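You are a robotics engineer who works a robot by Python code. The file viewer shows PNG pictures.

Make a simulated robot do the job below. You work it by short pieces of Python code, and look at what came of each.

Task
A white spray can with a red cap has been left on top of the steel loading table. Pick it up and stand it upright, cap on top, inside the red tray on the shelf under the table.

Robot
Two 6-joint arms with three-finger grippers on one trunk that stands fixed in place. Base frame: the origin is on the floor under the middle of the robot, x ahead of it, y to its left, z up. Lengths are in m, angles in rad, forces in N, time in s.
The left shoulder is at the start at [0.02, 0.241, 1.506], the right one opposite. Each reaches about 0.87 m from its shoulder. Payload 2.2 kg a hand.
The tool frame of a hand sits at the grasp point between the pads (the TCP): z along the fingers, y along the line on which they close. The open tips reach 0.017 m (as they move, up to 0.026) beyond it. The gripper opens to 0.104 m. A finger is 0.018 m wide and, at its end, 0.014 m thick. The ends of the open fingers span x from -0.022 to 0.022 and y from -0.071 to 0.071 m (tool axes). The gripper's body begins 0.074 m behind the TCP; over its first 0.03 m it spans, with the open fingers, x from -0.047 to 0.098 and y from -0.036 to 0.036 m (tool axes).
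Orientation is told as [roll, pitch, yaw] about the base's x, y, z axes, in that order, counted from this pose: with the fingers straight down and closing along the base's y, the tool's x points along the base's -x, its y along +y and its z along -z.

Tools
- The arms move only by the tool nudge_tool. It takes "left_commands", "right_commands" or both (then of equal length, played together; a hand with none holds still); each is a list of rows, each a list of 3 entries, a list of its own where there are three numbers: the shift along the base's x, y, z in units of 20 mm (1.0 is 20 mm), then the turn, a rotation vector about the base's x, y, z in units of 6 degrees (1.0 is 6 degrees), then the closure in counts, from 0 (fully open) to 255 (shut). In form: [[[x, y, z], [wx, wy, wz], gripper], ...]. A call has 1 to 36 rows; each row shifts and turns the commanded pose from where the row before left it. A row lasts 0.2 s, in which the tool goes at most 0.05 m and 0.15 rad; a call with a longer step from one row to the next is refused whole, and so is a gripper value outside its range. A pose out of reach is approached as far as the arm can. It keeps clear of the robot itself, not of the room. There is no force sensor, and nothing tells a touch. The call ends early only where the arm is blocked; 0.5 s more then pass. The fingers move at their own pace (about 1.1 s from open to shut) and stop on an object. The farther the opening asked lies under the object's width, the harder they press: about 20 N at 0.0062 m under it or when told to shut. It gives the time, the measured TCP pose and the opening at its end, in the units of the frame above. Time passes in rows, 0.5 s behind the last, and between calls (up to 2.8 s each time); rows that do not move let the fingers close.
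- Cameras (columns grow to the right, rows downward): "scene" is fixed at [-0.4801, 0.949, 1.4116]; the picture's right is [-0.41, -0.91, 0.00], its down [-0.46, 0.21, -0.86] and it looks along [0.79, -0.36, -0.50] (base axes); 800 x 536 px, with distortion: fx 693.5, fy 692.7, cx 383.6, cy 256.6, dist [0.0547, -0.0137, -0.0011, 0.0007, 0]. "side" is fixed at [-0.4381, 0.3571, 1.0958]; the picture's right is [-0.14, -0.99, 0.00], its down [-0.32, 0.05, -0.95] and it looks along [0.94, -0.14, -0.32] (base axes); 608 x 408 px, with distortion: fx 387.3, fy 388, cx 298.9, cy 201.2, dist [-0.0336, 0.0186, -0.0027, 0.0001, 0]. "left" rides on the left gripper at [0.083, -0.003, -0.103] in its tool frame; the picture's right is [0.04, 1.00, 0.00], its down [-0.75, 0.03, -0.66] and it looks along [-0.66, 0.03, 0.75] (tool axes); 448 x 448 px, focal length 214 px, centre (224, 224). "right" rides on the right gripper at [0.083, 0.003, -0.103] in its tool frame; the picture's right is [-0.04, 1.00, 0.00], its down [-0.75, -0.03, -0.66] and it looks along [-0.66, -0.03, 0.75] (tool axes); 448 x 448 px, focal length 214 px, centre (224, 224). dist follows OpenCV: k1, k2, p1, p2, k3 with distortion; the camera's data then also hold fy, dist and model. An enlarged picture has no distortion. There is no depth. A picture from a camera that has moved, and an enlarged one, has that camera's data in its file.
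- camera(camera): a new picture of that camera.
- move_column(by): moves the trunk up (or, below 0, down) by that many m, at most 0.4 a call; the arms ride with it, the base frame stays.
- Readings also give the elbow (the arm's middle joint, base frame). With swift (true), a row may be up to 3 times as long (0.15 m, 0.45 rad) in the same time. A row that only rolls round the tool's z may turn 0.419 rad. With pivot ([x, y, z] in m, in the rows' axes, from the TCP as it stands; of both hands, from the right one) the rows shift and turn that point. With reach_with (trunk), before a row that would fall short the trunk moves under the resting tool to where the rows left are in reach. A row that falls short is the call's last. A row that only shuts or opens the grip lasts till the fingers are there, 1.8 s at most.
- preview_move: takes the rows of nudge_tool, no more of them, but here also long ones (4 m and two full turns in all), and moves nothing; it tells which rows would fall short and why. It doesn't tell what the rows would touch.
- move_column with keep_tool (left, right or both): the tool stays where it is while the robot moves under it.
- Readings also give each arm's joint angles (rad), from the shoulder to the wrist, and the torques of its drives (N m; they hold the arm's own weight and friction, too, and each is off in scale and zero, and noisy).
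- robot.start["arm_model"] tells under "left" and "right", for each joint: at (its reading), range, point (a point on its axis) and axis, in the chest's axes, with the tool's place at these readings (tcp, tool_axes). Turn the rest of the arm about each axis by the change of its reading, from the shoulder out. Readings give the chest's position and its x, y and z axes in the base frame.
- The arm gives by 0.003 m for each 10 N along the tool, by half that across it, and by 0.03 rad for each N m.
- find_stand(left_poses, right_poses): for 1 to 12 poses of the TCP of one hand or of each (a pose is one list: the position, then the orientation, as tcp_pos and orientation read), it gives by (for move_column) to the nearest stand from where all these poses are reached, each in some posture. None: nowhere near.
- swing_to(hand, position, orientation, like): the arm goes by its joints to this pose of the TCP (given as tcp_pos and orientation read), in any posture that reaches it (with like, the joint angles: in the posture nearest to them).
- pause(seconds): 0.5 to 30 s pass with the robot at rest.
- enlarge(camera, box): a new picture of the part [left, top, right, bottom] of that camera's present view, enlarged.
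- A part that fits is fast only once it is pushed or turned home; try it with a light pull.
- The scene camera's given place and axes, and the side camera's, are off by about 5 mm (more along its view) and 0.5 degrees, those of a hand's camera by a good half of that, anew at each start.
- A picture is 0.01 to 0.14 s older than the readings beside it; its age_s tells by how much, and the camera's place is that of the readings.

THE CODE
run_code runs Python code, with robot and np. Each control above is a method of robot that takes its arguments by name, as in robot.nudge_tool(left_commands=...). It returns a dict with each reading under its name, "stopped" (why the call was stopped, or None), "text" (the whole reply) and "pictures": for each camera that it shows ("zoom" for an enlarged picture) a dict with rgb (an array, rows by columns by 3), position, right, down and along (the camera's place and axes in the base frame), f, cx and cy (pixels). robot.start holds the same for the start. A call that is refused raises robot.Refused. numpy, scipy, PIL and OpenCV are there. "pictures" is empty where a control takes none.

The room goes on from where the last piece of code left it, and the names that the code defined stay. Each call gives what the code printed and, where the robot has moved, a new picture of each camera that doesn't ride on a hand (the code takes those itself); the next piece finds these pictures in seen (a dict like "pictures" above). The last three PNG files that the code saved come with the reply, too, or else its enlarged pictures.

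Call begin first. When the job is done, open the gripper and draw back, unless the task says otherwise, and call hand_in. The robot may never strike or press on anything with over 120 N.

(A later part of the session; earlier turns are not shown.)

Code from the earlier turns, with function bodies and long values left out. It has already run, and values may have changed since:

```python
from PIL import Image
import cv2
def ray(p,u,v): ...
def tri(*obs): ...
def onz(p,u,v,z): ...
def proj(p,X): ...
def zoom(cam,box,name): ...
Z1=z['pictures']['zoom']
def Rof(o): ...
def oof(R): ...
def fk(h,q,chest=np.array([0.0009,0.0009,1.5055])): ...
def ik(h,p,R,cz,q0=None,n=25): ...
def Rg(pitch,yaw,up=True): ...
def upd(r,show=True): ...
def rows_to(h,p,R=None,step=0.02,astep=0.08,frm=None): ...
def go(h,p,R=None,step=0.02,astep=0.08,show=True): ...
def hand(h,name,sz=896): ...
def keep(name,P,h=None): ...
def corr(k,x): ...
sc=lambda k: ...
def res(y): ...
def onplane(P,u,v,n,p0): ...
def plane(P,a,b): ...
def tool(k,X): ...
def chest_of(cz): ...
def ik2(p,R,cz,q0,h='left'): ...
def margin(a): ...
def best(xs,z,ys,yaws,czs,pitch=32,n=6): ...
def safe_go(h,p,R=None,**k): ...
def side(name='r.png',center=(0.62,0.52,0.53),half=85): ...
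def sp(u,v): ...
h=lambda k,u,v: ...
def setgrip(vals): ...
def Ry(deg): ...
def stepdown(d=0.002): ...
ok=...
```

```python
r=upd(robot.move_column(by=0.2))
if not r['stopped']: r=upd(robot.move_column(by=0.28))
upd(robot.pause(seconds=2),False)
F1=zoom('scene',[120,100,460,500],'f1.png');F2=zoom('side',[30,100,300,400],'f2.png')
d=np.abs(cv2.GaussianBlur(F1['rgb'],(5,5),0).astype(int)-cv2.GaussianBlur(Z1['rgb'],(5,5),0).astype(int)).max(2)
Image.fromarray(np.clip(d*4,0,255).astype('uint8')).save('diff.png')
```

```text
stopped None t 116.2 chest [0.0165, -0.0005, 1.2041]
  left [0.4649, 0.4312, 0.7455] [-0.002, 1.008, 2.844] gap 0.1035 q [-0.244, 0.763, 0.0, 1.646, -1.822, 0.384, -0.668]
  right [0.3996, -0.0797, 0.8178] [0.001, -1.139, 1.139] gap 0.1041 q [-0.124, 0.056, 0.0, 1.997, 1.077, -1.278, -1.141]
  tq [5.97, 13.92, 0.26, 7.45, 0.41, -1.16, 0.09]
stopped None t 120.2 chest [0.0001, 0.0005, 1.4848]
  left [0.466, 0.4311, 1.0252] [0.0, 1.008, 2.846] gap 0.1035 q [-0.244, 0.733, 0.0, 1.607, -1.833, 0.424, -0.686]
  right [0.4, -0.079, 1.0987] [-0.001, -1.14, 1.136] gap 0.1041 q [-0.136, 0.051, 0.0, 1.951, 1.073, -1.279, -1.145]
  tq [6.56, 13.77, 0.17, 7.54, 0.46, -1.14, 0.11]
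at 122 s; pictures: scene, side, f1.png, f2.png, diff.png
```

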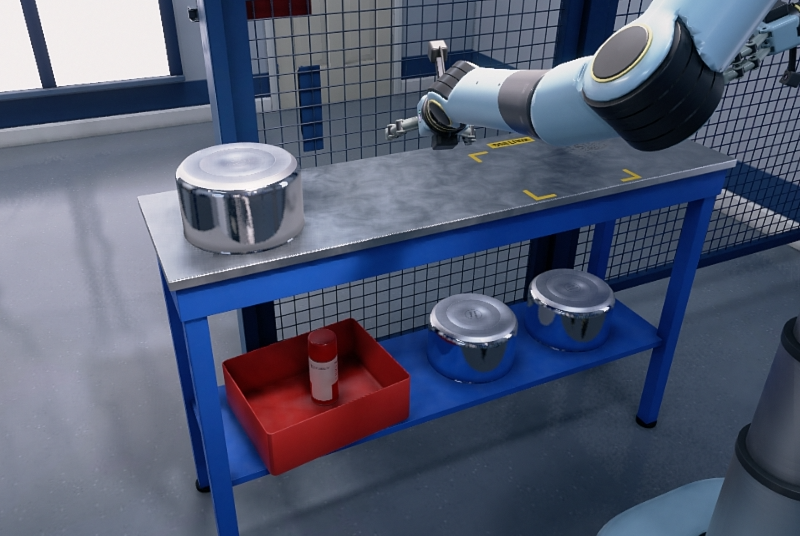

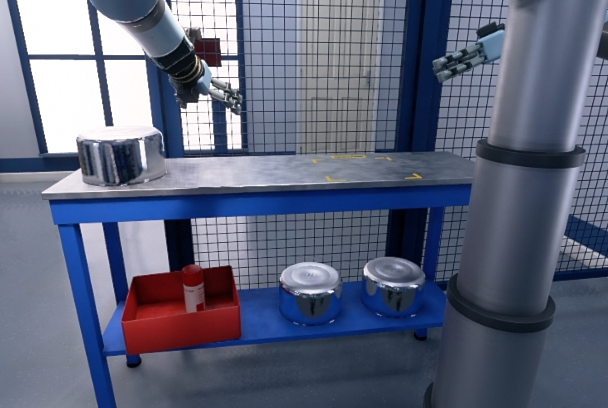

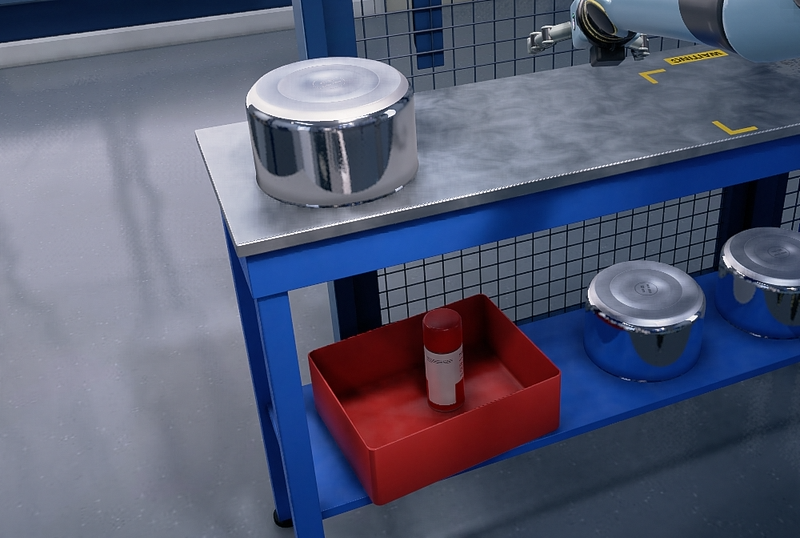

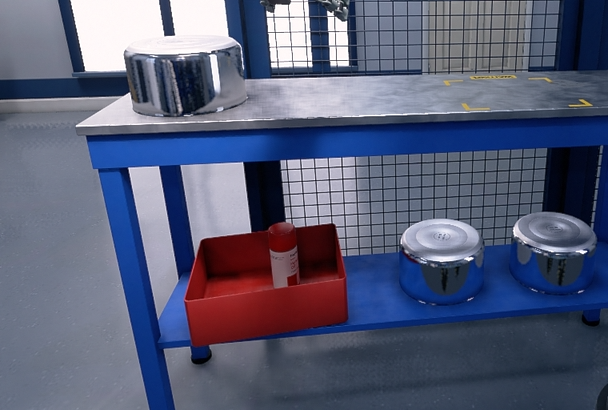

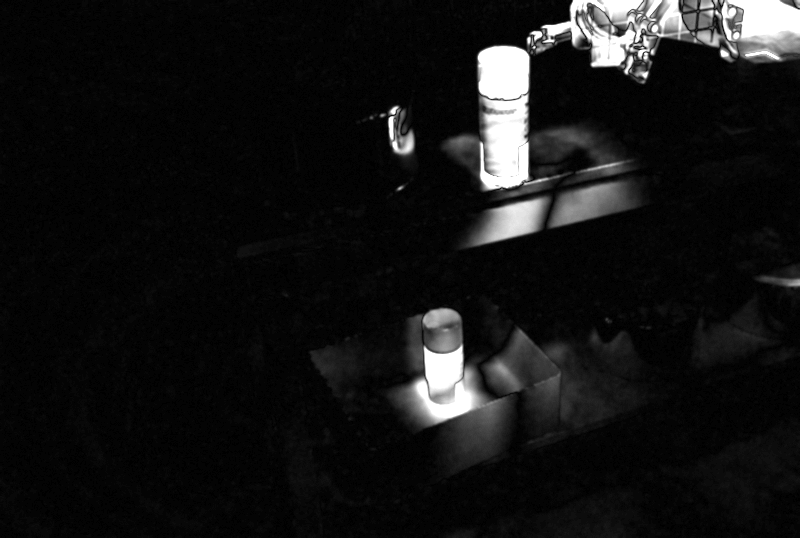

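Request:
hand_in()

```text
Handed in.
```

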